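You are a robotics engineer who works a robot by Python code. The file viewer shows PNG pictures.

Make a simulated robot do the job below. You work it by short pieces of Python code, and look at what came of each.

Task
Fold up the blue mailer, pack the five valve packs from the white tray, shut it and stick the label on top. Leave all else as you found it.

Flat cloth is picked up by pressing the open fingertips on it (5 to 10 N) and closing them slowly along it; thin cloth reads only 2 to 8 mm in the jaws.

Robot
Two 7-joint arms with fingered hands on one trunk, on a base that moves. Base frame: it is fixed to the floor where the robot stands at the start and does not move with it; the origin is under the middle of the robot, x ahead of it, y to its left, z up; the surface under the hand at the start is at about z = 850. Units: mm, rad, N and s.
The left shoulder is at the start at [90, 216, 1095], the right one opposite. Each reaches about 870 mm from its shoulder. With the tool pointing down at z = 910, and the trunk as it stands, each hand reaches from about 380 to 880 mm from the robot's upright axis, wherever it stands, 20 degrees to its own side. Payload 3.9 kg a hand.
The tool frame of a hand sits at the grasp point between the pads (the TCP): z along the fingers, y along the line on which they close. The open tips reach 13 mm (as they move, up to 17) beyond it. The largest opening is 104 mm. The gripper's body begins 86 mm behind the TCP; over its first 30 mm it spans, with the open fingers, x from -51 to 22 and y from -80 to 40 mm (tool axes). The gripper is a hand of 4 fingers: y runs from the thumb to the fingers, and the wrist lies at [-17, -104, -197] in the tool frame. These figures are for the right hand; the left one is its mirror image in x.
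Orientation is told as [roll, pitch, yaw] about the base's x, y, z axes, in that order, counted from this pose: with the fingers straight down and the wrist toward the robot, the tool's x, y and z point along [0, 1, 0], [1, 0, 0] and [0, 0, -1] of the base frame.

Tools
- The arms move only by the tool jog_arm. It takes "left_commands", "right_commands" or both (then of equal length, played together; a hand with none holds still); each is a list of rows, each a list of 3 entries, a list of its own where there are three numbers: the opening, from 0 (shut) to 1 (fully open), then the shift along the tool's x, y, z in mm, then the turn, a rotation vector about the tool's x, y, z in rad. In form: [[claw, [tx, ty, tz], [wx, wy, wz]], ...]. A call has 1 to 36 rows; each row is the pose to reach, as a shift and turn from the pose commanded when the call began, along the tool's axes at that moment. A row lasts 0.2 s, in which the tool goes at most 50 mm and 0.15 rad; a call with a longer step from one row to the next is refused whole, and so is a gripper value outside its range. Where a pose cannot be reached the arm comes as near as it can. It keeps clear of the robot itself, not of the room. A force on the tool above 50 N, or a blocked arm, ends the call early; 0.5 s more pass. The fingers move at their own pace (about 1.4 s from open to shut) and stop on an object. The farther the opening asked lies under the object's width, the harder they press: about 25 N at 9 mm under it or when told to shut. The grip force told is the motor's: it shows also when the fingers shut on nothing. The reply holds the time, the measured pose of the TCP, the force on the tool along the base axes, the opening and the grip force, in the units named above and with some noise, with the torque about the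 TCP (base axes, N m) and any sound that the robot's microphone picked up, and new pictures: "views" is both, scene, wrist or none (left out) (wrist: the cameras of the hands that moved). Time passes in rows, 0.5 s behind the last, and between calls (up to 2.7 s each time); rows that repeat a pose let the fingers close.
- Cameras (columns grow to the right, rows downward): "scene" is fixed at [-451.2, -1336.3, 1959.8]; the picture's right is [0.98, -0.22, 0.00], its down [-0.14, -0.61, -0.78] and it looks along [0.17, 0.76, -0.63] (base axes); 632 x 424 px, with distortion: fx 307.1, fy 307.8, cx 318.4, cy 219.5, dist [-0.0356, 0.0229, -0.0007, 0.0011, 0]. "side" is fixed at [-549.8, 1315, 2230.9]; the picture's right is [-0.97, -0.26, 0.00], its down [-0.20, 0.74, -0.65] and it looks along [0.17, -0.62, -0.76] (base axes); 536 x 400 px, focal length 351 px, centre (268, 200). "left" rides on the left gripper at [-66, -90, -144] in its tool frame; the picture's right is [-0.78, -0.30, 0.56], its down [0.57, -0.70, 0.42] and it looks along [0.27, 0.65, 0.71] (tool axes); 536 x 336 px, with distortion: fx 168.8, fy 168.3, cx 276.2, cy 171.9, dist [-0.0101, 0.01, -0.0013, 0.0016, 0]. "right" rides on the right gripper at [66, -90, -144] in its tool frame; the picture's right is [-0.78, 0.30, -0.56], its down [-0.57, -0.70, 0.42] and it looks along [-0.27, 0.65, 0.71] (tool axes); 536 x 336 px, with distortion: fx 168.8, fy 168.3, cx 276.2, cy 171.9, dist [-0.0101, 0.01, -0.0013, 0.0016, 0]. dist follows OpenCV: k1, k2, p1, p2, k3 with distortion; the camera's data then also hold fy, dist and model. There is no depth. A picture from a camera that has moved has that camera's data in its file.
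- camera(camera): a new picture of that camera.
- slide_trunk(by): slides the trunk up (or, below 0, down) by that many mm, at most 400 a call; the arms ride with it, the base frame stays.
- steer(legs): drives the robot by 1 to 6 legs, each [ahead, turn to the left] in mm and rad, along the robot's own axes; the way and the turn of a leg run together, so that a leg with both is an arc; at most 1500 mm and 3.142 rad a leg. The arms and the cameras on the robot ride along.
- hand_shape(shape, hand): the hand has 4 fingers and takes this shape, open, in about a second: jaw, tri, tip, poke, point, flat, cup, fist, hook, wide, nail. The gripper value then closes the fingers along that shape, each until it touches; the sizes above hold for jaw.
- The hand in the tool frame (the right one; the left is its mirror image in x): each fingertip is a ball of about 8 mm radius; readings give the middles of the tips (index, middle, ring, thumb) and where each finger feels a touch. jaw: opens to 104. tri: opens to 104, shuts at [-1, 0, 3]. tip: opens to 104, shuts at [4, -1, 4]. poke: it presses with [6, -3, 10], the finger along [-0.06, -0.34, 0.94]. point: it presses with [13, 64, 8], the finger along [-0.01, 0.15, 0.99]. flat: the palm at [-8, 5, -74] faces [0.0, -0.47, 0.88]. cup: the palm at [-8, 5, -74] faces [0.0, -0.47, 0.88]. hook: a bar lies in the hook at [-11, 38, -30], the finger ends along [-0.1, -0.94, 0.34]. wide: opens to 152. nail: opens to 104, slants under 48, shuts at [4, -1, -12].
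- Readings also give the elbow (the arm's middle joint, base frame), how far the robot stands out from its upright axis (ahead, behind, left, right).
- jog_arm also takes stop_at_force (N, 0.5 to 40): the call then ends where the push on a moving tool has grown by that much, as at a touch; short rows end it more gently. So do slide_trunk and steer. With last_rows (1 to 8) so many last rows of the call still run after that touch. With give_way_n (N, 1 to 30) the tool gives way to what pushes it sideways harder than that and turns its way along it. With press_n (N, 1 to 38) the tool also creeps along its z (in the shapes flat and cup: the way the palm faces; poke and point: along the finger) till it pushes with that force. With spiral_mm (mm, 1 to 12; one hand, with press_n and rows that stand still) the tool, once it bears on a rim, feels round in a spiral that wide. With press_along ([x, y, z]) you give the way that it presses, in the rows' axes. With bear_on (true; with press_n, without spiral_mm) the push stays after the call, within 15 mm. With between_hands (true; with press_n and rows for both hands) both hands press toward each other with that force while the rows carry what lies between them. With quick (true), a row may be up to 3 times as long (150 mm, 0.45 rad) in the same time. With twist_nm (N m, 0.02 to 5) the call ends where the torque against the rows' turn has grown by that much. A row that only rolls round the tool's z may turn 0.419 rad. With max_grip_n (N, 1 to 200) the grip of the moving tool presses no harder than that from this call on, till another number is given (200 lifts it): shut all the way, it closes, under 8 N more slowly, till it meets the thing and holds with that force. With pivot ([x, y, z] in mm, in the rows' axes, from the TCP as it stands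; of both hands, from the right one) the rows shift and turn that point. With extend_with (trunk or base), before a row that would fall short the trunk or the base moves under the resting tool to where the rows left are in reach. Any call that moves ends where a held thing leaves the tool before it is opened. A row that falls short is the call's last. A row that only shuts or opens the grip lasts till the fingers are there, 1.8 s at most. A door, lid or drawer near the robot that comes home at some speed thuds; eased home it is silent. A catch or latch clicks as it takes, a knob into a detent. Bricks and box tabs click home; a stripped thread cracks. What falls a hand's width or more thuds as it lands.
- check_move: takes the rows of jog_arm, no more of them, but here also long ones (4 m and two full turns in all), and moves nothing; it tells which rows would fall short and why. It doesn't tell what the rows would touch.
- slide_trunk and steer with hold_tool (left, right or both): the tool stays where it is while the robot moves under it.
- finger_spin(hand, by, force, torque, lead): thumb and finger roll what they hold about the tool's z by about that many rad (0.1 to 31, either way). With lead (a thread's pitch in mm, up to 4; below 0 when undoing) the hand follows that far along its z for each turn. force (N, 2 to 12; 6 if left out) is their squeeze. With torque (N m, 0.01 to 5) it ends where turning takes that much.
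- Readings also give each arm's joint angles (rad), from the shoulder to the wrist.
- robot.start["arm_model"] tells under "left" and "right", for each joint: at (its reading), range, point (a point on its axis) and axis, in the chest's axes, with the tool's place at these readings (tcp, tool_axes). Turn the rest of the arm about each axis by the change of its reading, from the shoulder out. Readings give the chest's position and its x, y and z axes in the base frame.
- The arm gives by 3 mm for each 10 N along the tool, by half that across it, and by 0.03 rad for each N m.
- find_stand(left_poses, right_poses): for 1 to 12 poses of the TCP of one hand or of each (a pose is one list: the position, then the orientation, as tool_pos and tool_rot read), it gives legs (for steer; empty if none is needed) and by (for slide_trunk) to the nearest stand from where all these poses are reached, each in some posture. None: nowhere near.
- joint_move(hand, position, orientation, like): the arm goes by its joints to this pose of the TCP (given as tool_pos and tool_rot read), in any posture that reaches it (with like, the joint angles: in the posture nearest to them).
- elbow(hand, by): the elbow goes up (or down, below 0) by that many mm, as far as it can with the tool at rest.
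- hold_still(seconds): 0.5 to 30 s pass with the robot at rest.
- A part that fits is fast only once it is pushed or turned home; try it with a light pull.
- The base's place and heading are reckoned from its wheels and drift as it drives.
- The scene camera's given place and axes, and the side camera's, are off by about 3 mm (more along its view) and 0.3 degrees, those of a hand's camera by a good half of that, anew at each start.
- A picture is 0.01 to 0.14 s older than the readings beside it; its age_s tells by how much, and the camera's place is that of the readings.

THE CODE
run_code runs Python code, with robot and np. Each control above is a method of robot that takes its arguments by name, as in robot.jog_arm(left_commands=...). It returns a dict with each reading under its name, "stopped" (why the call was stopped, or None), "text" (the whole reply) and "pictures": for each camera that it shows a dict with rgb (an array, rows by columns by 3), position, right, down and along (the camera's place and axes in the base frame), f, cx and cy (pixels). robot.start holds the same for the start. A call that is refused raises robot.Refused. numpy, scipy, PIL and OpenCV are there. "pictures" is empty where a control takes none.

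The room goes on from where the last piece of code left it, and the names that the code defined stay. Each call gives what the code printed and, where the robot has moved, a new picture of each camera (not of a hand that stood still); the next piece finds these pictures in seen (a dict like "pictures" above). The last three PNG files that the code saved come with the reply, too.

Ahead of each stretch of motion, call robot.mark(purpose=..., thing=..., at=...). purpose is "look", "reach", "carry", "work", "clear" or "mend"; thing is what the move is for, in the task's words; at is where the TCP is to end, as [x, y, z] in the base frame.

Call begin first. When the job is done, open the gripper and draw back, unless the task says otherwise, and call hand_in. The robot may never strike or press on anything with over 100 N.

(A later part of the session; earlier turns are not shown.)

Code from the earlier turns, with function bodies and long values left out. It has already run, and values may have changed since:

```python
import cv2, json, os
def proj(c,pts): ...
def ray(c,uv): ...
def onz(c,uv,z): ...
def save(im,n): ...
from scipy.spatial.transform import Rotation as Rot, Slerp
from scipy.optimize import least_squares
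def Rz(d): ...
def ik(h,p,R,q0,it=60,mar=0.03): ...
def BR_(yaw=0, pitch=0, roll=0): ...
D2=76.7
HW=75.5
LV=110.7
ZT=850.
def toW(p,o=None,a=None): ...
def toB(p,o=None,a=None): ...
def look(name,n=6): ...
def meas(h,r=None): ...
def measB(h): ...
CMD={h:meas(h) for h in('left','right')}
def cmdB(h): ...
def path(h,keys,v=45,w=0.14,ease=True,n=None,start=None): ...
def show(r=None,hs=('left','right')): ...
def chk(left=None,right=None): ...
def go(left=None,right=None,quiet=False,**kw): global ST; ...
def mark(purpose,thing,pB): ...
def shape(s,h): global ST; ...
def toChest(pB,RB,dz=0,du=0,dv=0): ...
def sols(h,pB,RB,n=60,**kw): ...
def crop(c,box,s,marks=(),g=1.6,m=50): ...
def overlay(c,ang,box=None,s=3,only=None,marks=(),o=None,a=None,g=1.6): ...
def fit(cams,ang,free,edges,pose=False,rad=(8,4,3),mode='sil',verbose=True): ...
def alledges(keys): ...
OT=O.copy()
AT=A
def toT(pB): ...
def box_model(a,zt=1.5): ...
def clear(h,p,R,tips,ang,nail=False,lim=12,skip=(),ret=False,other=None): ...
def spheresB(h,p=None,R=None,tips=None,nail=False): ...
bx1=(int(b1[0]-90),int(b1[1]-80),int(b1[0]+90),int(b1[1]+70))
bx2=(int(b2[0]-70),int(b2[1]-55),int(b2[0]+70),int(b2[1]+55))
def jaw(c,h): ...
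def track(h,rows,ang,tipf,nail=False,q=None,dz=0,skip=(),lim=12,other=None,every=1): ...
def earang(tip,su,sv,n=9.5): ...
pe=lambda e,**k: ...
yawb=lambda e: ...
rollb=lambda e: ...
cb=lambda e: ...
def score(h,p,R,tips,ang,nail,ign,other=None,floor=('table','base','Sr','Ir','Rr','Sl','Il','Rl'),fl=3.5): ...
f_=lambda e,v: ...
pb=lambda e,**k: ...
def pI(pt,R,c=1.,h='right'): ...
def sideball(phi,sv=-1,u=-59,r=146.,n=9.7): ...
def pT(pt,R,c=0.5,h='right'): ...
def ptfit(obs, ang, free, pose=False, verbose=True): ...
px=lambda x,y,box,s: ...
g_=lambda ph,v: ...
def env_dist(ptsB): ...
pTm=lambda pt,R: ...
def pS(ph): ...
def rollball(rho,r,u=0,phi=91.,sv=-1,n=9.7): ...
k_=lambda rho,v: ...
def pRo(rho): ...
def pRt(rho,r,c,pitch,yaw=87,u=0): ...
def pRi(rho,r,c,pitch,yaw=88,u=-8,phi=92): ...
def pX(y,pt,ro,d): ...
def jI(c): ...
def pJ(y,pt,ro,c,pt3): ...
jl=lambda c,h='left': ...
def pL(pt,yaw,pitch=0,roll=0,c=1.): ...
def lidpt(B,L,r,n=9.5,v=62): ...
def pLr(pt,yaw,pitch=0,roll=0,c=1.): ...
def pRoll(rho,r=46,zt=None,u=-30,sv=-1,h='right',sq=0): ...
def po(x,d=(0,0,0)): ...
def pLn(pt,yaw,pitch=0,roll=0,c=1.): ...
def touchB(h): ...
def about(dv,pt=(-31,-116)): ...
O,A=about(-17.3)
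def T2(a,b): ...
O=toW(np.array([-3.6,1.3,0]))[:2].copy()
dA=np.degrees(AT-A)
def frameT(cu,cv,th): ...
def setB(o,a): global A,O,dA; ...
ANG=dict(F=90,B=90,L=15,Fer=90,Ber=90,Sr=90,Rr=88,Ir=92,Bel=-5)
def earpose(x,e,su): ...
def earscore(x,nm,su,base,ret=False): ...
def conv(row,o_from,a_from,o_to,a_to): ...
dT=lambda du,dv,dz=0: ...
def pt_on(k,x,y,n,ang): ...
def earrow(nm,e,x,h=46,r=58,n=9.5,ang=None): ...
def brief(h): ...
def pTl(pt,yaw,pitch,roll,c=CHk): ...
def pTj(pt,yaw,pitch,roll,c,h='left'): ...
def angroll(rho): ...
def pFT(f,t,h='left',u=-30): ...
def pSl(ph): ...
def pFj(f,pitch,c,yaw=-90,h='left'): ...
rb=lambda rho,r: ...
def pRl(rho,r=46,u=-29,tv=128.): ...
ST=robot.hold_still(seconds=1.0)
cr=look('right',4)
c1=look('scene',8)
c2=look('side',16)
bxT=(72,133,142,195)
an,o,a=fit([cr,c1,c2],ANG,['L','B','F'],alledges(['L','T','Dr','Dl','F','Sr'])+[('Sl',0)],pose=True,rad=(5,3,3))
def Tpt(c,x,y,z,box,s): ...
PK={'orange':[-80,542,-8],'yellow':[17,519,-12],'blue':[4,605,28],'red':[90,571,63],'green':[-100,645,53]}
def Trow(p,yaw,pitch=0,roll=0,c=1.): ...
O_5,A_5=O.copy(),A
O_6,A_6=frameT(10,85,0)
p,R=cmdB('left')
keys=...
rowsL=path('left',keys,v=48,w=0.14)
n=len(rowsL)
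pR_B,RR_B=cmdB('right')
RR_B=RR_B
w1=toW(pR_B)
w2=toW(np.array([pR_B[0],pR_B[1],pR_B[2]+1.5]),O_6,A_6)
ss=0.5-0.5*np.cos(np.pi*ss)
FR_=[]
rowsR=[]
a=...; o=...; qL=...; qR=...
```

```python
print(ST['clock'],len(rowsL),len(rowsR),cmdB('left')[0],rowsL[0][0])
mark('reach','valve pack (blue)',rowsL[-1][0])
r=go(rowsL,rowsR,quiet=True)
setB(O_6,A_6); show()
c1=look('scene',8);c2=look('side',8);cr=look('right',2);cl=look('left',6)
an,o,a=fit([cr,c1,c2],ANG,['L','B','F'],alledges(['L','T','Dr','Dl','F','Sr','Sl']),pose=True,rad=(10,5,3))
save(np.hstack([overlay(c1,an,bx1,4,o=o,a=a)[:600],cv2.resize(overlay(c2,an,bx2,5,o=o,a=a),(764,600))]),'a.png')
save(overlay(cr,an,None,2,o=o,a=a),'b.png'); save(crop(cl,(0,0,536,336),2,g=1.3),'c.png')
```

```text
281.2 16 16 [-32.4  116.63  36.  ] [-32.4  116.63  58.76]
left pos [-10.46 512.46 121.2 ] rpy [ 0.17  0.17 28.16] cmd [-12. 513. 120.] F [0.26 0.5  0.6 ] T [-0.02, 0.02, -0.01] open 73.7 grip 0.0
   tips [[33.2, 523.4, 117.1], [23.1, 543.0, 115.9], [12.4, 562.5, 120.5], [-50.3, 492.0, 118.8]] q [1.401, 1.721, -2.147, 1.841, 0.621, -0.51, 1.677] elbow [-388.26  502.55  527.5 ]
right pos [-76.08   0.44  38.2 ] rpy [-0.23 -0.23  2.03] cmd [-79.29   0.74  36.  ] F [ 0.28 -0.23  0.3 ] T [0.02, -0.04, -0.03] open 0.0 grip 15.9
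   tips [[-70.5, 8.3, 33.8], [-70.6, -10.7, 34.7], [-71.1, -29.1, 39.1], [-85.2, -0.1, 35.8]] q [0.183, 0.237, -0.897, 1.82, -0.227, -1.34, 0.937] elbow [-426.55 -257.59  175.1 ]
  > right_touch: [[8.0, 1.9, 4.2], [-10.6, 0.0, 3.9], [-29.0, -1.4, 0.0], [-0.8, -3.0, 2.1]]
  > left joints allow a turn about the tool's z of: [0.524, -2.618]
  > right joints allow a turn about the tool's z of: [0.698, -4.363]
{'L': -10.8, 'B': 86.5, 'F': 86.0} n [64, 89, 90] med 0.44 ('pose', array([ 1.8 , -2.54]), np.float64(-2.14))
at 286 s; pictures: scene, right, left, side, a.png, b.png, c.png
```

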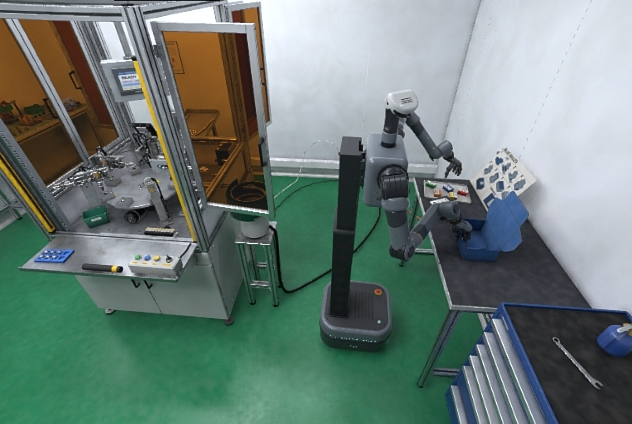

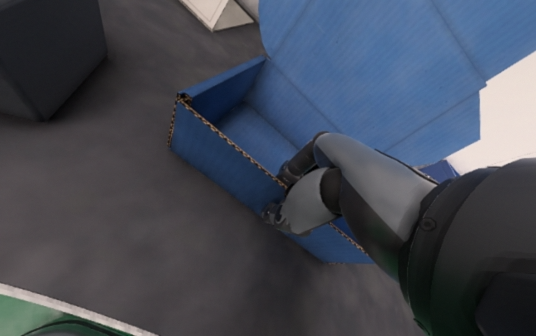

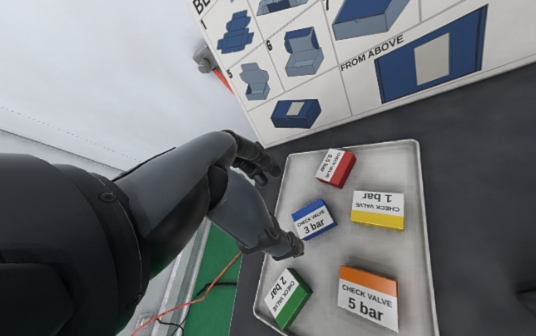

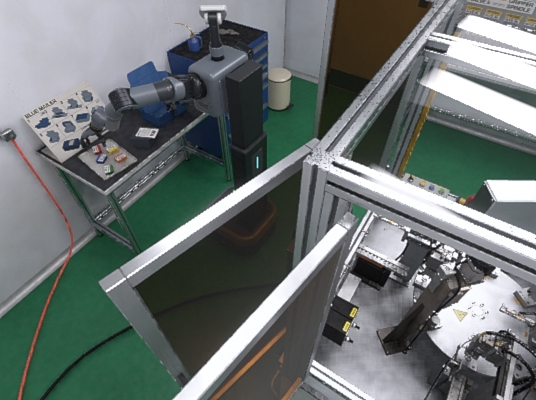

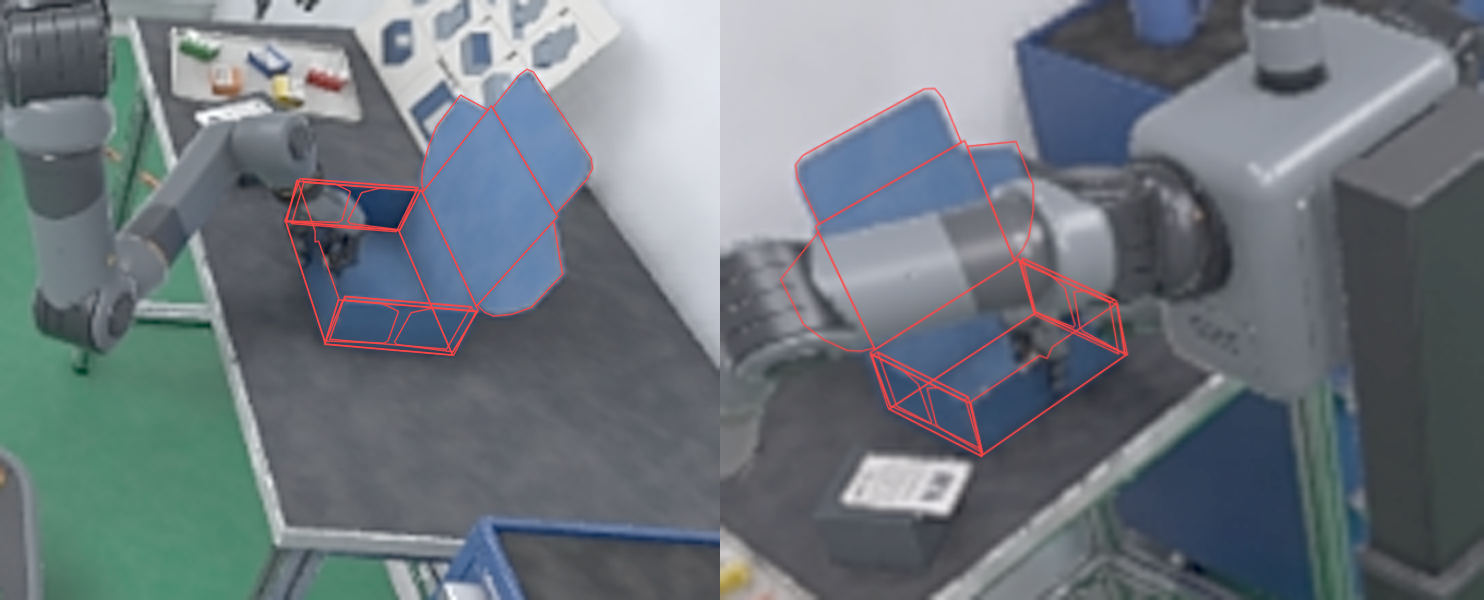

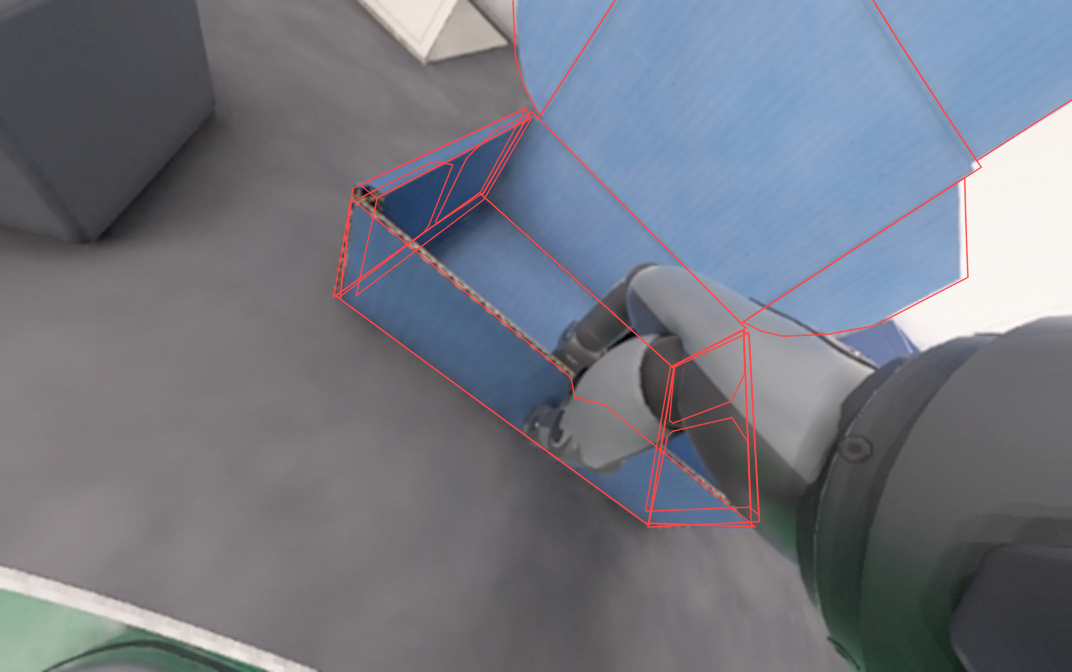

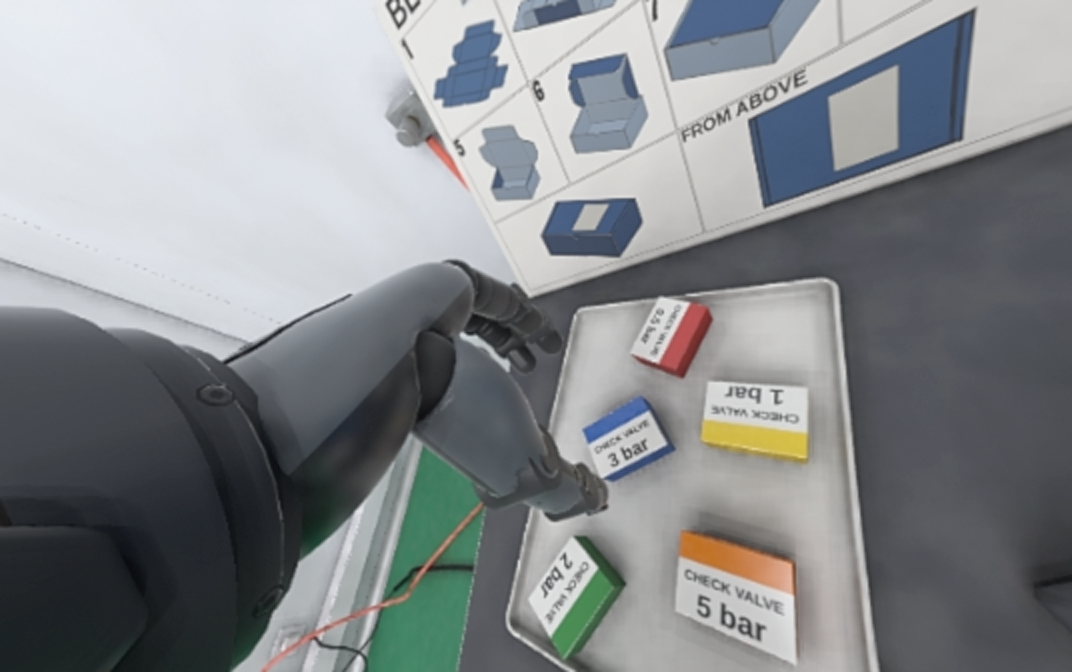

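```python
setB(o,a); ANG.update(an); ANG['B']=85; ANG['L']=-9; print(toT(np.zeros(3)),-dA)
clT=look('left',10); c1T=c1; c2T=c2
bxP=(250,135,440,336); save(crop(clT,bxP,6,g=1.2),'a.png')
bxS=(330,0,510,115); save(crop(clT,bxS,7,g=1.3),'b.png')
```

```text
[11.8  82.46  0.  ] -2.1420372504171006
at 286 s; pictures: a.png, b.png
```

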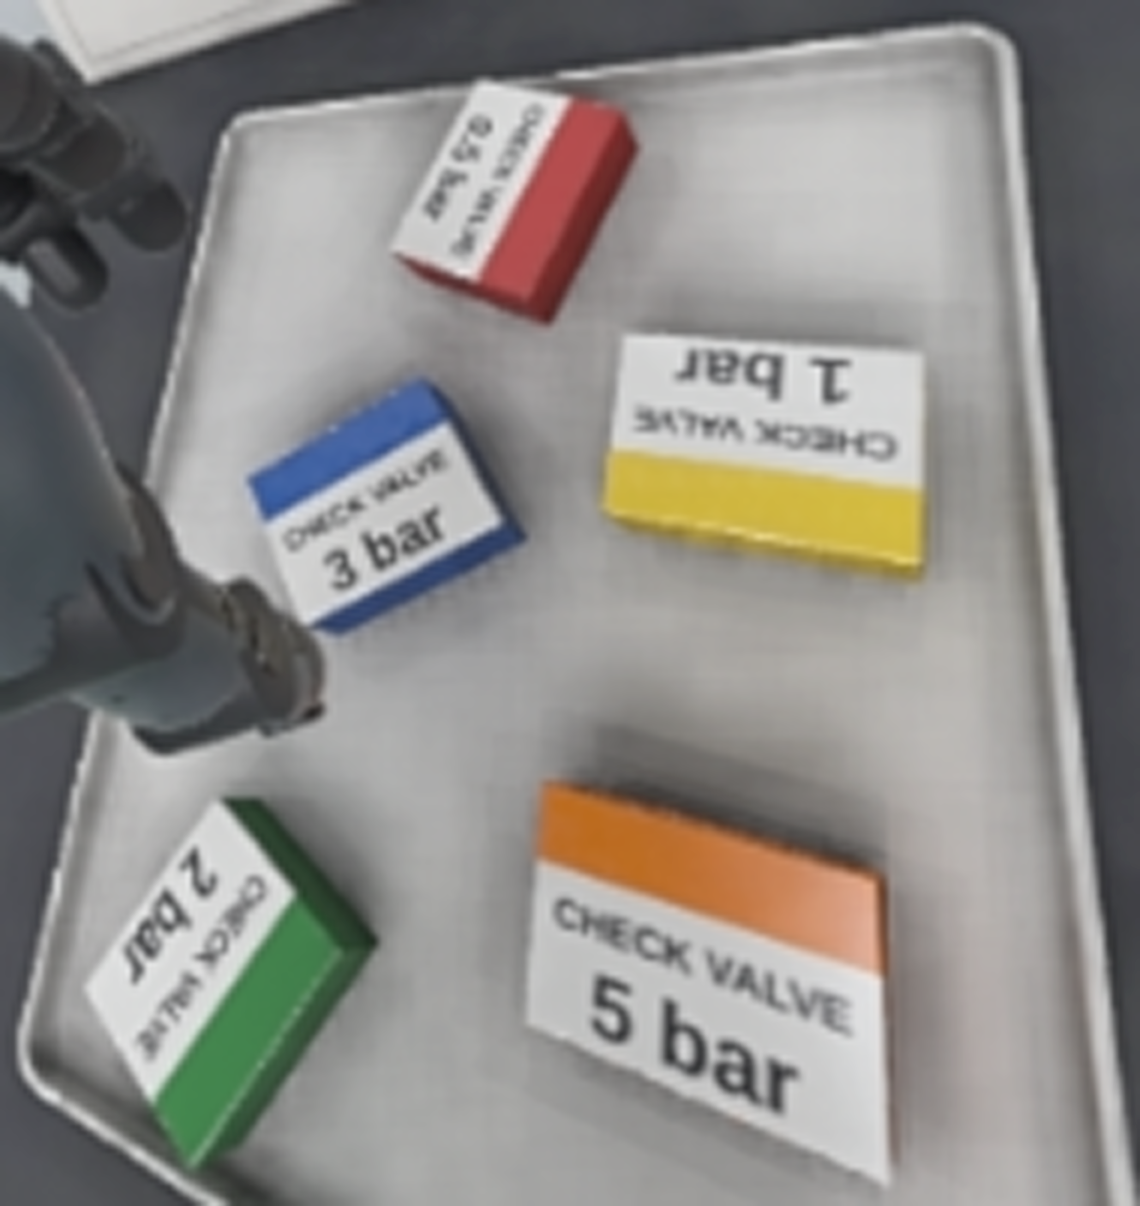

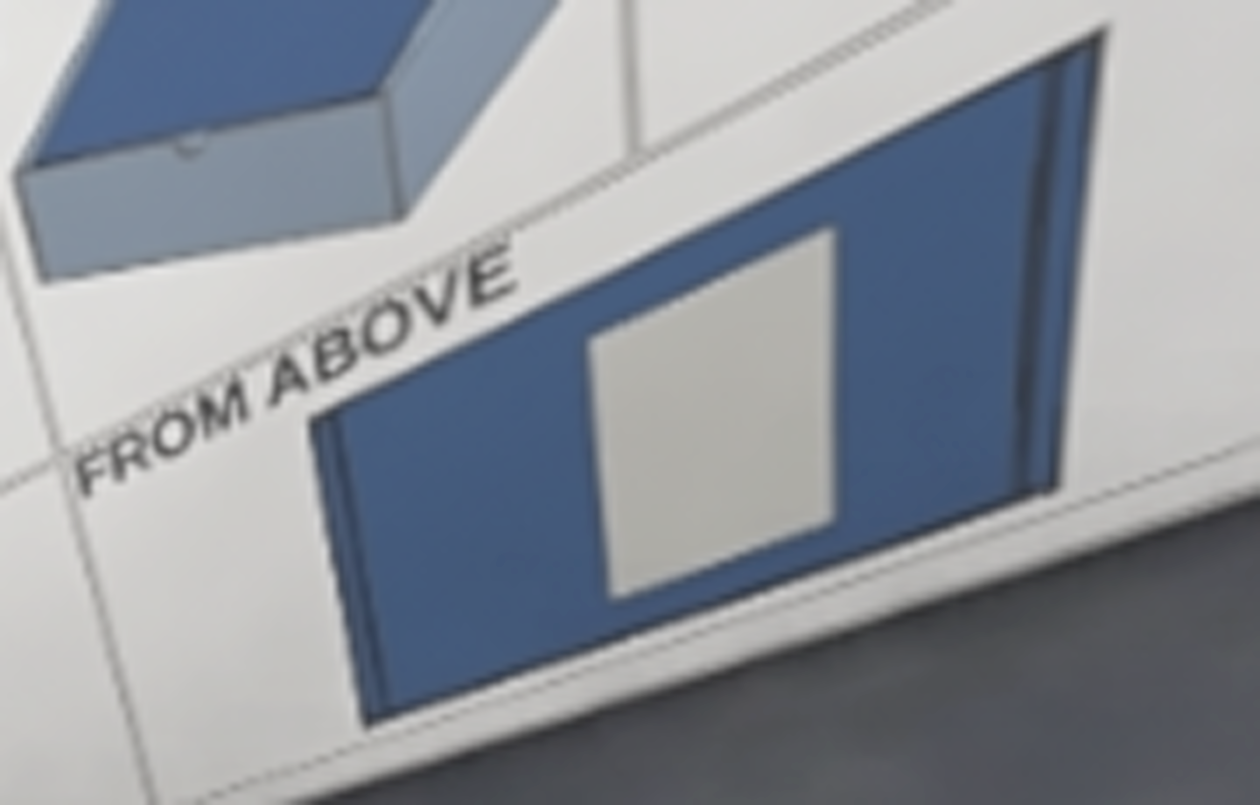

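```python
def nrm(c,uv):
    v=ray(c,np.array(uv,float)); M=np.array([c['right'],c['down'],c['along']]); w=v@M.T; return w[:,:2]/w[:,2:]
bq=nrm(clT,[px(x,y,bxS,7) for x,y in [(310,423),(1107,27),(1058,489),(366,726)]]); lq=nrm(clT,[px(x,y,bxS,7) for x,y in [(588,339),(835,226),(834,519),(610,600)]])
Hm=cv2.getPerspectiveTransform(bq.astype(np.float32),np.array([[78.2,121.5],[78.2,-121.5],[-78.2,-121.5],[-78.2,121.5]],np.float32))
lab=cv2.perspectiveTransform(lq[None].astype(np.float32),Hm)[0]; print('label on lid (u,v)',lab.round(1),lab.mean(0))
TOP={'red':[(392,253),(478,80),(615,104),(530,292)],'yellow':[(624,333),(925,350),(922,565),(604,512)],'blue':[(247,479),(421,377),(505,521),(306,628)],
     'green':[(222,796),(333,944),(192,1163),(85,986)],'orange':[(546,781),(879,881),(887,1183),(526,1026)]}
BOT={'red':{3:(549,324),2:(639,146)},'blue':{2:(527,538),3:(337,636)},'green':{1:(378,942),0:(258,796)},'yellow':{}, 'orange':{}}
names=list(TOP)
def corners(c,yaw,Lx,Wx): return np.array([c+Rz(yaw)[:2,:2]@np.array([sx*Wx/2,sy*Lx/2]) for sx,sy in((1,1),(1,-1),(-1,-1),(-1,1))])
idx={}
for k in names:
    q=np.array([Tpt(clT,x,y,25,bxP,6) for x,y in TOP[k]]); cc=corners(np.array(PK[k][:2]),PK[k][2],55,40); idx[k]=[int(np.argmin(np.linalg.norm(cc-p,axis=1))) for p in q]
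print(idx)
def res(x,z0):
    Lx,Wx,Hx=x[:3]; rr=[]
    for j,k in enumerate(names):
        cc=corners(x[3+3*j:5+3*j],x[5+3*j],Lx,Wx)[idx[k]]
        rr.append((proj(clT,toW(np.c_[cc,np.full(4,z0+Hx)],OT,AT))-np.array([px(a,b,bxP,6) for a,b in TOP[k]])).ravel())
        for i,uv in BOT[k].items(): rr.append((proj(clT,toW(np.r_[cc[i],z0][None],OT,AT))[0]-px(*uv,bxP,6)))
    return np.concatenate(rr)
x0=np.r_[55,40,25,np.concatenate([PK[k] for k in names])].astype(float)
for z0 in (2,):
    so=least_squares(res,x0,args=(z0,),loss='soft_l1'); print(z0,so.x[:3].round(1),'rms',np.sqrt((so.fun**2).mean()).round(2))
    for j,k in enumerate(names): print(k,so.x[3+3*j:6+3*j].round(1),PK[k])
PS=so.x[:3]; PK2={k:so.x[3+3*j:6+3*j] for j,k in enumerate(names)}
def drawpk(c,box,s):
    im=crop(c,box,s,g=1.2)
    for k,v in PK2.items():
        cc=corners(v[:2],v[2],PS[0],PS[1])
        for z in (2,2+PS[2]):
            q=(proj(c,toW(np.c_[cc,np.full(4,z)],OT,AT))-box[:2]+.5)*s-.5; cv2.polylines(im,[q.round().astype(np.int32)],True,(255,0,255) if z>3 else (0,255,255),1,cv2.LINE_AA)
    return im
save(np.hstack([drawpk(c2T,(72,133,142,195),11),drawpk(c1T,(415,160,480,222),11)]),'a.png')
```

```text
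label on lid (u,v) [[ 58.7  17.5]
 [ 57.3 -57.7]
 [-57.2 -58. ]
 [-57.4  17.6]] [  0.33 -20.15]
{'red': [0, 1, 2, 3], 'yellow': [0, 1, 2, 3], 'blue': [0, 1, 2, 3], 'green': [1, 2, 3, 0], 'orange': [0, 1, 2, 3]}
2 [55.9 41.7 20.3] rms 0.38
red [ 91.7 568.1  62.4] [90, 571, 63]
yellow [ 18.2 517.7 -11.1] [17, 519, -12]
blue [  7.3 606.5  26.7] [4, 605, 28]
green [-98.2 644.5  52.9] [-100, 645, 53]
orange [-77.2 541.4  -8.9] [-80, 542, -8]
at 286 s; pictures: a.png
```

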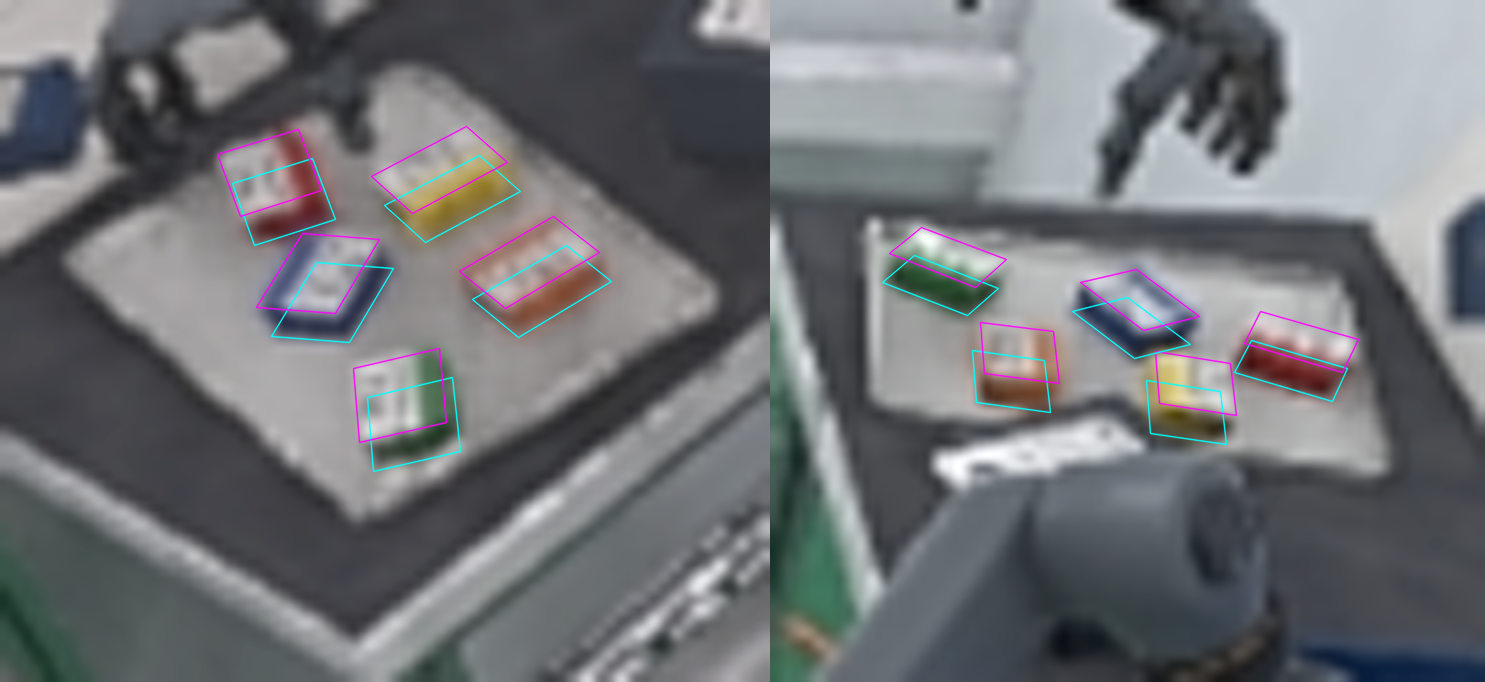

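```python
def trit(c,h):
    t=jaw(c,h).copy(); t[2]=np.array([-30,-8,-54])*[1 if h=='right' else -1,1,1]; return t
PL={'blue':([24,-59],0),'red':([24,0],0),'green':([24,59],0),'yellow':([-28,-36],-90),'orange':([-28,30],-90)}
for k,(c,yaw) in PL.items():
    for cc in (0.36,0.48): print(k,cc,clear('left',np.array([*c,19.]),BR_(yaw),trit(cc,'left'),ANG,lim=16,skip=('base','table')))
def lidframe(al,Bw=85.):
    Hh=np.array([D2+HW*np.cos(np.radians(Bw)),0,1.5+HW*np.sin(np.radians(Bw))]); t=np.radians(al)
    return Hh,np.array([np.cos(t),0,np.sin(t)]),np.array([-np.sin(t),0,np.cos(t)])
def pFlap(s,al,ph,mu,psi=25,r=48,rl=104,c=0.,back=0,Bw=85.,off=np.zeros(3)):
    Hh,er,ni=lidframe(al,Bw); o=np.array([0,s,0.]); f=np.radians(ph); d=o*np.cos(f)+ni*np.sin(f); m=o*np.sin(f)-ni*np.cos(f)
    P=Hh+rl*er+o*LV+r*d; z0=-(d*np.cos(np.radians(psi))+er*np.sin(np.radians(psi))); u=np.radians(mu)
    z=z0*np.cos(u)-m*np.sin(u); y=m*np.cos(u)+z0*np.sin(u); R=np.array([np.cross(y,z),y,z]).T
    return (P-3.5*z-back*z0+off,R,c)
for s,h in((-1,'right'),(1,'left')):
    for al,ph,mu,psi in((76,0,-28,25),(76,50,5,25),(80,98,35,25),(128,96,33,42)):
        p,R,c=pFlap(s,al,ph,mu,psi); a_=dict(ANG,B=85,L=al-85,Dl=ph,Dr=ph)
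        print(h,al,ph,p.round(),'wrist',(p+R@np.array([17*s,-104,-197])).round(),clear(h,p,R,jaw(0,h),a_,lim=14)); sols(h,p,R,16)
```

```text
blue 0.36 middle/B:-1 index/B:2 middle_tip/B:6 middle/L:7 index_tip/B:8 index/L:9
blue 0.48 middle/B:-5 index/B:-2 middle_tip/B:1 index_tip/B:3 middle/L:4 index/L:7
red 0.36 middle/B:-1 index/B:2 middle_tip/B:6 middle/L:7 index_tip/B:8 index/L:9
red 0.48 middle/B:-5 index/B:-2 middle_tip/B:1 index_tip/B:3 middle/L:4 index/L:7
green 0.36 middle/B:-1 index/B:2 middle_tip/B:6 middle/L:7 index_tip/B:8 index/L:9 ring/Il:10
green 0.48 middle/B:-5 index/B:-2 middle_tip/B:1 index_tip/B:3 middle/L:4 index/L:7 ring/Il:10
yellow 0.36 
yellow 0.48 middle/Ir:15
orange 0.36 
orange 0.48 thumb/Il:15
right 76 0 [ 107. -162.  179.] wrist [ -63. -282.  260.] ring_tip/Dr:-4 index_tip/Dr:-2 middle_tip/Dr:-2 thumb_tip/Dr:-2 index/Dr:0 middle/Dr:4 ring/Dr:10
   (-1, -1) mg 0.79 [ 0.39  0.93 -0.76  1.72  0.18 -0.33  2.12] elbow [-371. -441.  294.]
   (-1, 1) mg 0.01 [ 1.87 -0.23  2.55  1.61 -0.35 -1.21 -0.78] elbow [-220.  -79.  492.]
   (1, -1) mg 0.77 [ 0.57  1.07 -0.78  1.52 -2.09  0.21 -1.72] elbow [-344. -458.  346.]
   (1, 1) mg 0.31 [ 0.22  0.15  0.2   1.52 -2.28  0.82 -2.69] elbow [-398. -274.  184.]
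right 76 50 [  71. -144.  188.] wrist [-109. -202.  307.] index_tip/Dr:-2 middle_tip/Dr:-2 ring_tip/Dr:-1 thumb_tip/Dr:-1 thumb/Dr:9 index/Dr:10 middle/Dr:12
   (-1, -1) mg 0.57 [ 0.15  0.28 -0.36  1.94 -0.03 -1.07  1.78] elbow [-419. -298.  182.]
   (1, -1) mg 0.18 [ 1.32  1.22 -1.56  1.91 -2.69  0.77 -0.28] elbow [-281. -442.  485.]
right 80 98 [  52. -106.  189.] wrist [-141. -104.  302.] index_tip/Dr:-3 middle_tip/Dr:-3 thumb_tip/Dr:-3 thumb/Dr:-1 ring_tip/Dr:-1 index/Dr:13
   (-1, -1) mg 0.44 [ 1.49  0.97 -2.03  2.07  0.25 -1.25 -2.55] elbow [-231. -384.  490.]
   (1, -1) mg 0.01 [ 0.12  0.1  -0.21  2.04  2.85  1.25 -1.17] elbow [-429. -251.  172.]
right 128 96 [ -21. -107.  129.] wrist [-245. -109.  127.] index_tip/Dr:-3 middle_tip/Dr:-3 thumb_tip/Dr:-3 thumb/Dr:-2 ring_tip/Dr:-1 ring_tip/Rr:11 ring_tip/Sr:11
   (-1, -1) mg 0.42 [ 0.46  0.78 -1.42  1.72 -0.95 -1.38 -2.58] elbow [-360. -403.  260.]
   (1, -1) mg 0.32 [ 0.86  0.82 -1.6   1.99  2.54  1.63  0.45] elbow [-277. -392.  331.]
left 76 0 [107. 162. 179.] wrist [-63. 282. 260.] ring_tip/Dl:-4 index_tip/Dl:-2 middle_tip/Dl:-2 thumb_tip/Dl:-2 index/Dl:0 middle/Dl:4 ring/Dl:10
   (-1, -1) mg 0.00 [ 0.67  1.15 -1.14  1.56 -0.68 -0.14 -3.  ] elbow [-341.  453.  368.]
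   (-1, 1) mg 0.14 [ 0.34 -0.26  0.35  1.75  0.43 -1.07  0.48] elbow [-379.  145.  197.]
   (1, -1) mg 0.83 [ 0.65  1.14 -0.92  1.51 -2.03  0.14 -1.69] elbow [-339.  452.  369.]
left 76 50 [ 71. 144. 188.] wrist [-109.  202.  307.] index_tip/Dl:-2 middle_tip/Dl:-2 ring_tip/Dl:-1 thumb_tip/Dl:-1 thumb/Dl:9 index/Dl:10 middle/Dl:12
   (-1, -1) mg 0.55 [ 0.19  0.52 -0.46  1.96  0.05 -1.03  1.99] elbow [-410.  347.  209.]
   (-1, 1) mg 0.02 [ 0.17 -0.38  0.05  1.91 -0.2  -1.09  1.1 ] elbow [-424.  108.  194.]
   (1, -1) mg 0.19 [ 0.43  0.96 -0.51  1.88 -2.67  0.91 -1.05] elbow [-363.  435.  311.]
left 80 98 [ 52. 106. 189.] wrist [-141.  104.  302.] index_tip/Dl:-3 middle_tip/Dl:-3 thumb_tip/Dl:-3 thumb/Dl:-1 ring_tip/Dl:-1 index/Dl:13
   (-1, -1) mg 0.25 [ 1.21  1.03 -1.74  2.07  0.16 -1.29 -2.75] elbow [-258.  404.  435.]
   (1, -1) mg 0.17 [ 2.08  0.56 -2.39  1.88 -2.42  0.93  0.83] elbow [-217.  224.  615.]
left 128 96 [-21. 107. 129.] wrist [-245.  109.  127.] index_tip/Dl:-3 middle_tip/Dl:-3 thumb_tip/Dl:-3 thumb/Dl:-2 ring_tip/Dl:-1 ring_tip/Rl:11 ring_tip/Sl:11
   (-1, -1) mg 0.45 [ 0.47  0.82 -1.44  1.74 -0.94 -1.38 -2.55] elbow [-361.  399.  268.]
   (1, -1) mg 0.46 [ 0.61  0.87 -1.36  2.03  2.4   1.48  0.32] elbow [-330.  403.  298.]
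at 286 s; pictures: none, as the robot has not moved
```

```python
PL={'blue':([19,-59],0),'red':([19,0],0),'green':([19,59],0),'yellow':([-32,-36],-90),'orange':([-32,30],-90)}
ZG=18.
def pk(k,z,c): return Trow([PK2[k][0],PK2[k][1],z],PK2[k][2],0,0,c)
mark('reach','valve pack (blue)',pk('blue',ZG,0)[0])
shape('tri','left')
rowsL=path('left',[pk('blue',62,0.68),pk('blue',ZG,0.62)],v=30,n=5)
pr,Rr_=cmdB('right')
rowsR=[(pr+[0,0,-1.5],Rr_,0.1),(pr+[0,0,-1.5],Rr_,0.3),(pr+[0,0,8],Rr_,0.35),(pr+[-1,-2,45],Rr_,0.35),(pr+[-4,-8,75],Rr_,0.35)]
r=go(rowsL,rowsR,max_grip_n=14)
cl=look('left',3); save(drawpk(cl,(176,100,436,300),4),'a.png')
```

```text
left pos [-22.74 525.36  20.4 ] rpy [-0.06 -0.11 28.93] cmd [-24.06 523.46  18.  ] F [-0.42  0.59 -0.5 ] T [0.0, -0.01, 0.04] open 62.9 grip 0.0
   tips [[17.1, 536.5, 15.7], [6.4, 554.1, 16.4], [-43.6, 548.5, 74.1], [-58.6, 505.9, 16.9]] q [1.045, 1.484, -1.993, 1.527, 0.288, -0.354, 2.028] elbow [-366.01  483.04  468.  ]
right pos [-82.68  -6.29 112.3 ] rpy [-0.23 -0.11  4.29] cmd [-85.15  -7.75 111.  ] F [0.2  1.24 0.4 ] T [0.06, 0.02, 0.0] open 34.5 grip 0.1
   tips [[-57.4, 4.9, 108.5], [-56.0, -15.4, 108.5], [-54.2, -36.4, 113.0], [-109.2, -8.5, 108.5]] q [0.22, 0.215, -0.84, 1.995, -0.183, -1.541, 0.846] elbow [-402.77 -267.41  178.5 ]
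  > left joints allow a turn about the tool's z of: [1.571, -2.094]
  > right joints allow a turn about the tool's z of: [0.698, -4.363]
at 289 s; pictures: scene, right, left, side, a.png
```

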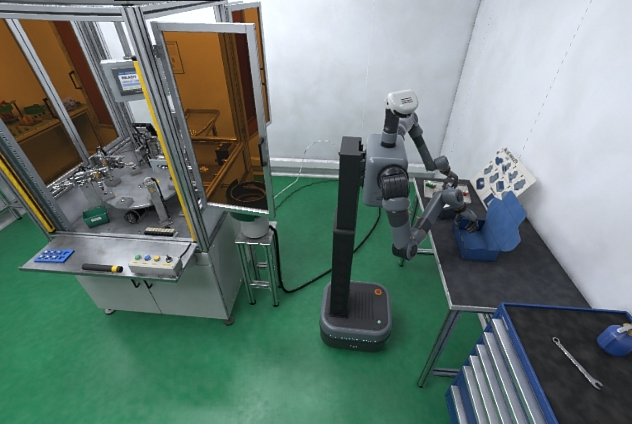

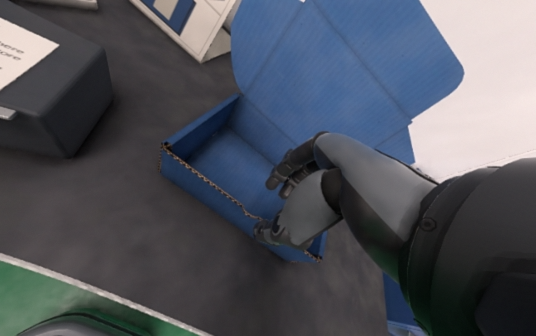

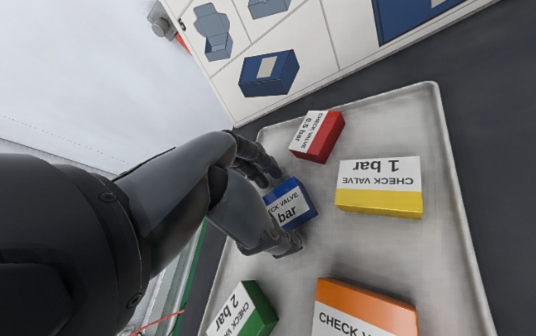

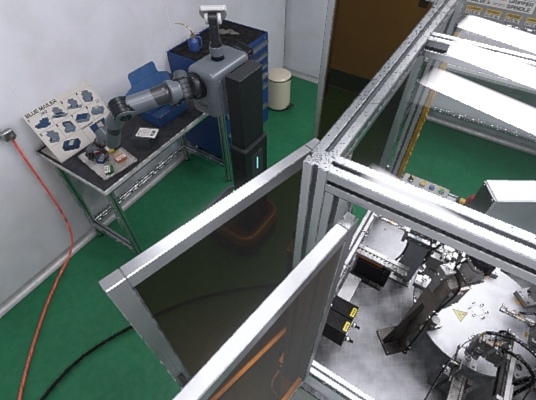

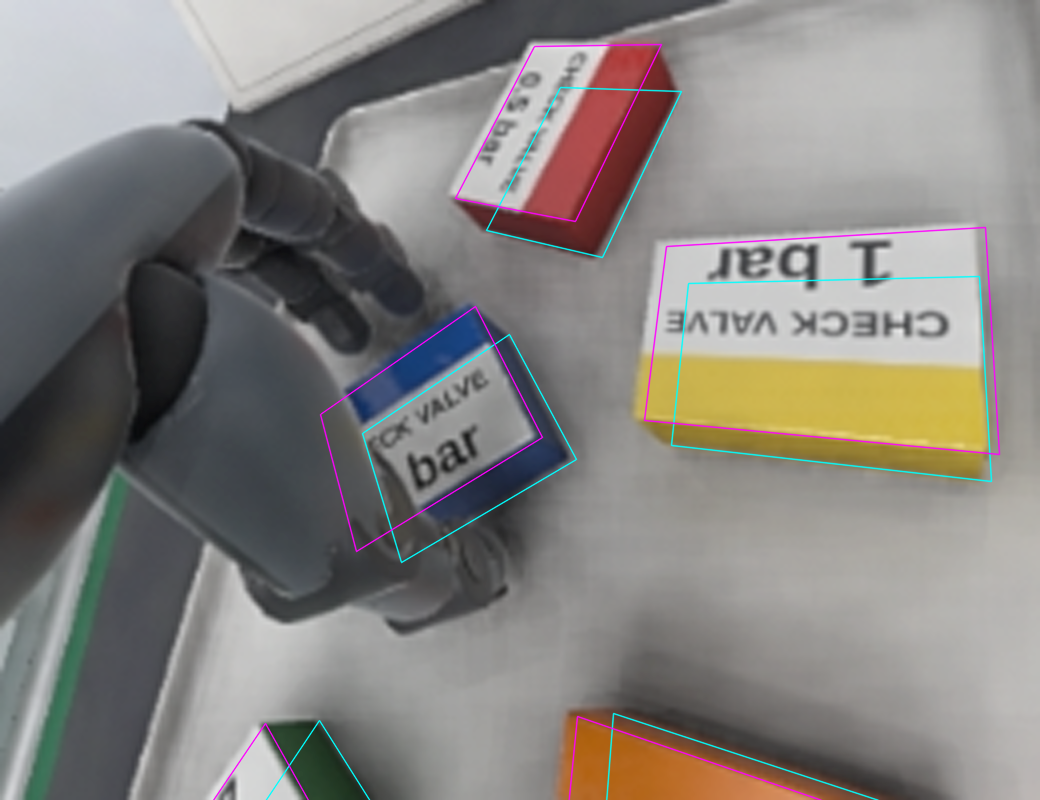

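```python
p,R=cmdB('left')
mark('work','valve pack (blue)',p+[0,0,-2])
r=go([(p+[-0.5,-1,-2],R,0.45),(p+[-0.5,-1,-2],R,0.2)]); print(touchB('left'))
zg=measB('left')[0][2]
def carry_rows(k,zg,c=0.2):
    (u,v),yaw=PL[k]; p,R=cmdB('left'); y0=PK2[k][2]+dA
    keys=[(p+[0,-3,55],R,c),(np.array([p[0]*0.8-8,p[1]-80,122.]),BR_(y0+(yaw-y0)*0.15),c),(np.array([-25,250,135.]),BR_(y0+(yaw-y0)*0.55),c),(np.array([u-6,v+45,122.]),BR_(y0+(yaw-y0)*0.95),c),(np.array([u,v,80.]),BR_(yaw),c),(np.array([u,v,zg+5]),BR_(yaw),c)]
    return path('left',keys,v=47,w=0.14)
rowsL=carry_rows('blue',zg)
preR=pFlap(-1,76,0,-28,25,c=0.45,back=55)
rowsR=path('right',[([-72,-70,135],None,0.4),([0,-205,185],Rot.from_rotvec(Rot.from_matrix(preR[1]@cmdB('right')[1].T).as_rotvec()*0.65).as_matrix()@cmdB('right')[1],0.45),preR],v=45,w=0.14)
print(len(rowsL),len(rowsR))
track('left',rowsL,ANG,trit,lim=14,every=2); track('right',rowsR,ANG,jaw,lim=20)
chk(rowsL,rowsR)
```

```text
left pos [-23.21 523.39  17.3 ] rpy [-0.06 -0.11 28.98] cmd [-24.56 522.46  16.  ] F [ 0.49  1.02 -0.8 ] T [0.0, -0.01, 0.01] open 37.4 grip 14.0
   tips [[3.6, 529.1, 13.1], [-6.0, 545.5, 13.0], [-44.0, 545.7, 76.3], [-46.7, 510.1, 14.4]] q [1.035, 1.478, -1.986, 1.524, 0.278, -0.356, 2.039] elbow [-367.78  479.65  465.6 ]
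  > left_touch: [[-9.1, 20.6, 3.7], [11.5, 20.8, 3.3], -, [0.4, -21.8, 3.4]]
  > left joints allow a turn about the tool's z of: [1.571, -2.094]
[[-0.8, 525.4, 13.7], [-10.6, 543.5, 14.0], None, [-42.5, 513.2, 13.9]]
17 11
0 [-25. 522.  39.] q [ 1.1  1.5 -2.   1.6  0.3 -0.4  2. ]   | 
2 [-27. 477. 110.] q [ 1.4  1.7 -2.1  1.9  0.5 -0.5  1.7]   | 
4 [-27. 388. 129.] q [ 1.4  1.7 -2.1  2.1  0.5 -0.7  1.8]   | 
6 [-26. 296. 134.] q [ 1.4  1.5 -2.   2.2  0.5 -0.8  1.8]   | 
8 [-22. 204. 135.] q [ 1.5  1.3 -2.   2.2  0.5 -0.9  1.9]   | 
10 [ -9. 113. 132.] q [ 1.5  1.1 -1.9  2.1  0.6 -1.   1.9]   | 
12 [  7.  23. 126.] q [ 1.5  0.8 -1.9  1.9  0.7 -1.1  1.9]   | 
14 [ 19. -56.  91.] q [ 1.5  0.5 -1.9  1.7  0.7 -1.   1.9]   | 
16 [ 19. -59.  22.] q [ 1.4  0.4 -1.9  1.5  0.6 -1.   2. ]   | middle_tip/base:7 index_tip/base:8 thumb_tip/base:8 middle/B:10 middle_tip/table:10 index_tip/table:10 thumb_tip/table:11
0 [-81. -28. 119.] q [ 0.2  0.3 -0.8  2.  -0.2 -1.5  0.8]   | 
1 [-72. -69. 135.] q [ 0.2  0.3 -0.7  2.1 -0.1 -1.6  0.7]   | 
2 [ -62. -102.  146.] q [ 0.1  0.3 -0.6  2.2  0.  -1.5  0.7]   | 
3 [ -52. -135.  157.] q [ 0.   0.4 -0.4  2.2  0.1 -1.4  0.7]   | 
4 [ -40. -164.  166.] q [-0.   0.4 -0.3  2.2  0.3 -1.3  0.7]   | 
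5 [ -27. -187.  174.] q [-0.   0.3 -0.2  2.2  0.4 -1.3  0.7]   | 
6 [ -10. -202.  181.] q [-0.   0.3 -0.1  2.2  0.5 -1.2  0.7]   | 
7 [  12. -207.  188.] q [ 0.   0.3 -0.   2.1  0.5 -1.1  0.7]   | 
8 [  47. -210.  194.] q [ 0.1  0.2  0.   2.   0.6 -1.1  0.8]   | 
9 [  90. -211.  200.] q [ 0.2  0.2  0.1  1.9  0.6 -1.   0.8]   | 
10 [ 113. -211.  202.] q [ 0.2  0.2  0.1  1.8  0.6 -0.9  0.8]   | 
17 rows: every row is in reach
left fingertips at the last pose, as now bent (base frame): [[617.0, -429.0, 869.0], [623.0, -410.0, 869.0], [599.0, -381.0, 932.0], [570.0, -403.0, 870.0]]
right fingertips at the last pose, as now bent (base frame): [[656.0, -602.0, 1059.0], [649.0, -608.0, 1042.0], [640.0, -618.0, 1025.0], [615.0, -568.0, 1053.0]]
at 290 s; pictures: scene, left, side
```

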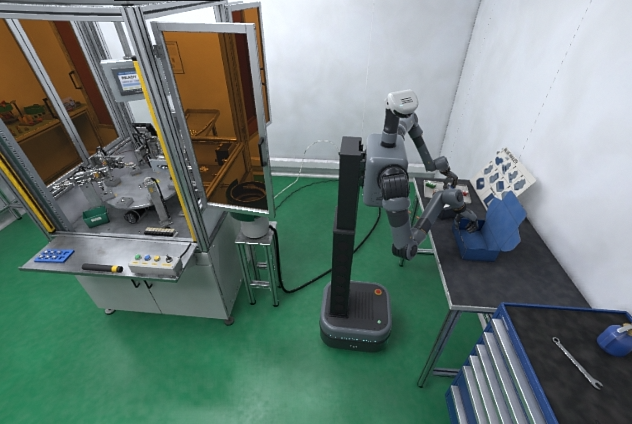

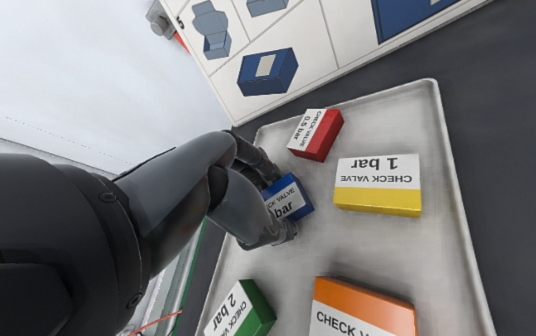

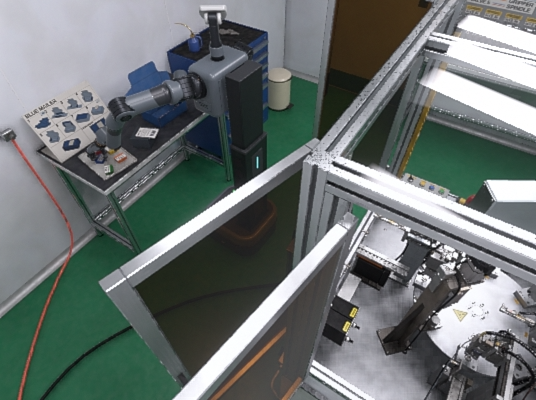

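```python
rowsL=rowsL+[(rowsL[-1][0]+[0,0,-3.5],rowsL[-1][1],0.2)]
mark('carry','valve pack (blue)',rowsL[-1][0])
r=go(rowsL,rowsR)
cl=look('left',2);cr=look('right',2)
save(np.vstack([overlay(cl,ANG,None,2,only=('base','F','B','Sl','Sr','Ir')),overlay(cr,ANG,None,2,only=('base','F','B','Sl','Sr','L','Dr','T'))]),'a.png')
```

```text
left pos [ 20.54 -55.97  19.9 ] rpy [-0.23 -0.11  0.22] cmd [ 19.  -59.   18.8] F [0.32 0.01 0.3 ] T [0.02, 0.02, 0.04] open 35.7 grip 13.8
   tips [[45.6, -63.9, 15.6], [45.5, -44.7, 16.0], [16.1, -25.1, 84.0], [-6.5, -56.3, 17.0]] q [1.37, 0.4, -1.955, 1.491, 0.606, -0.955, 1.972] elbow [-196.89  234.45  407.1 ]
right pos [ 112.04 -211.39  205.3 ] rpy [ 61.65   1.03 -25.22] cmd [ 112.78 -211.35  201.84] F [-0.22 -0.29 -0.1 ] T [-0.02, -0.02, -0.02] open 45.5 grip 0.1
   tips [[144.4, -216.9, 211.7], [139.5, -226.9, 193.0], [133.2, -238.1, 176.1], [84.6, -195.0, 204.1]] q [0.229, 0.239, 0.045, 1.785, 0.663, -0.902, 0.867] elbow [-390.53 -294.36  189.8 ]
  > left_touch: [[-8.3, 20.3, 4.1], [11.2, 19.5, 4.5], -, [0.2, -22.2, 2.9]]
  > left joints allow a turn about the tool's z of: [1.92, -1.222]
  > right joints allow a turn about the tool's z of: [2.793, -2.094]
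at 294 s; pictures: scene, right, left, side, a.png
```

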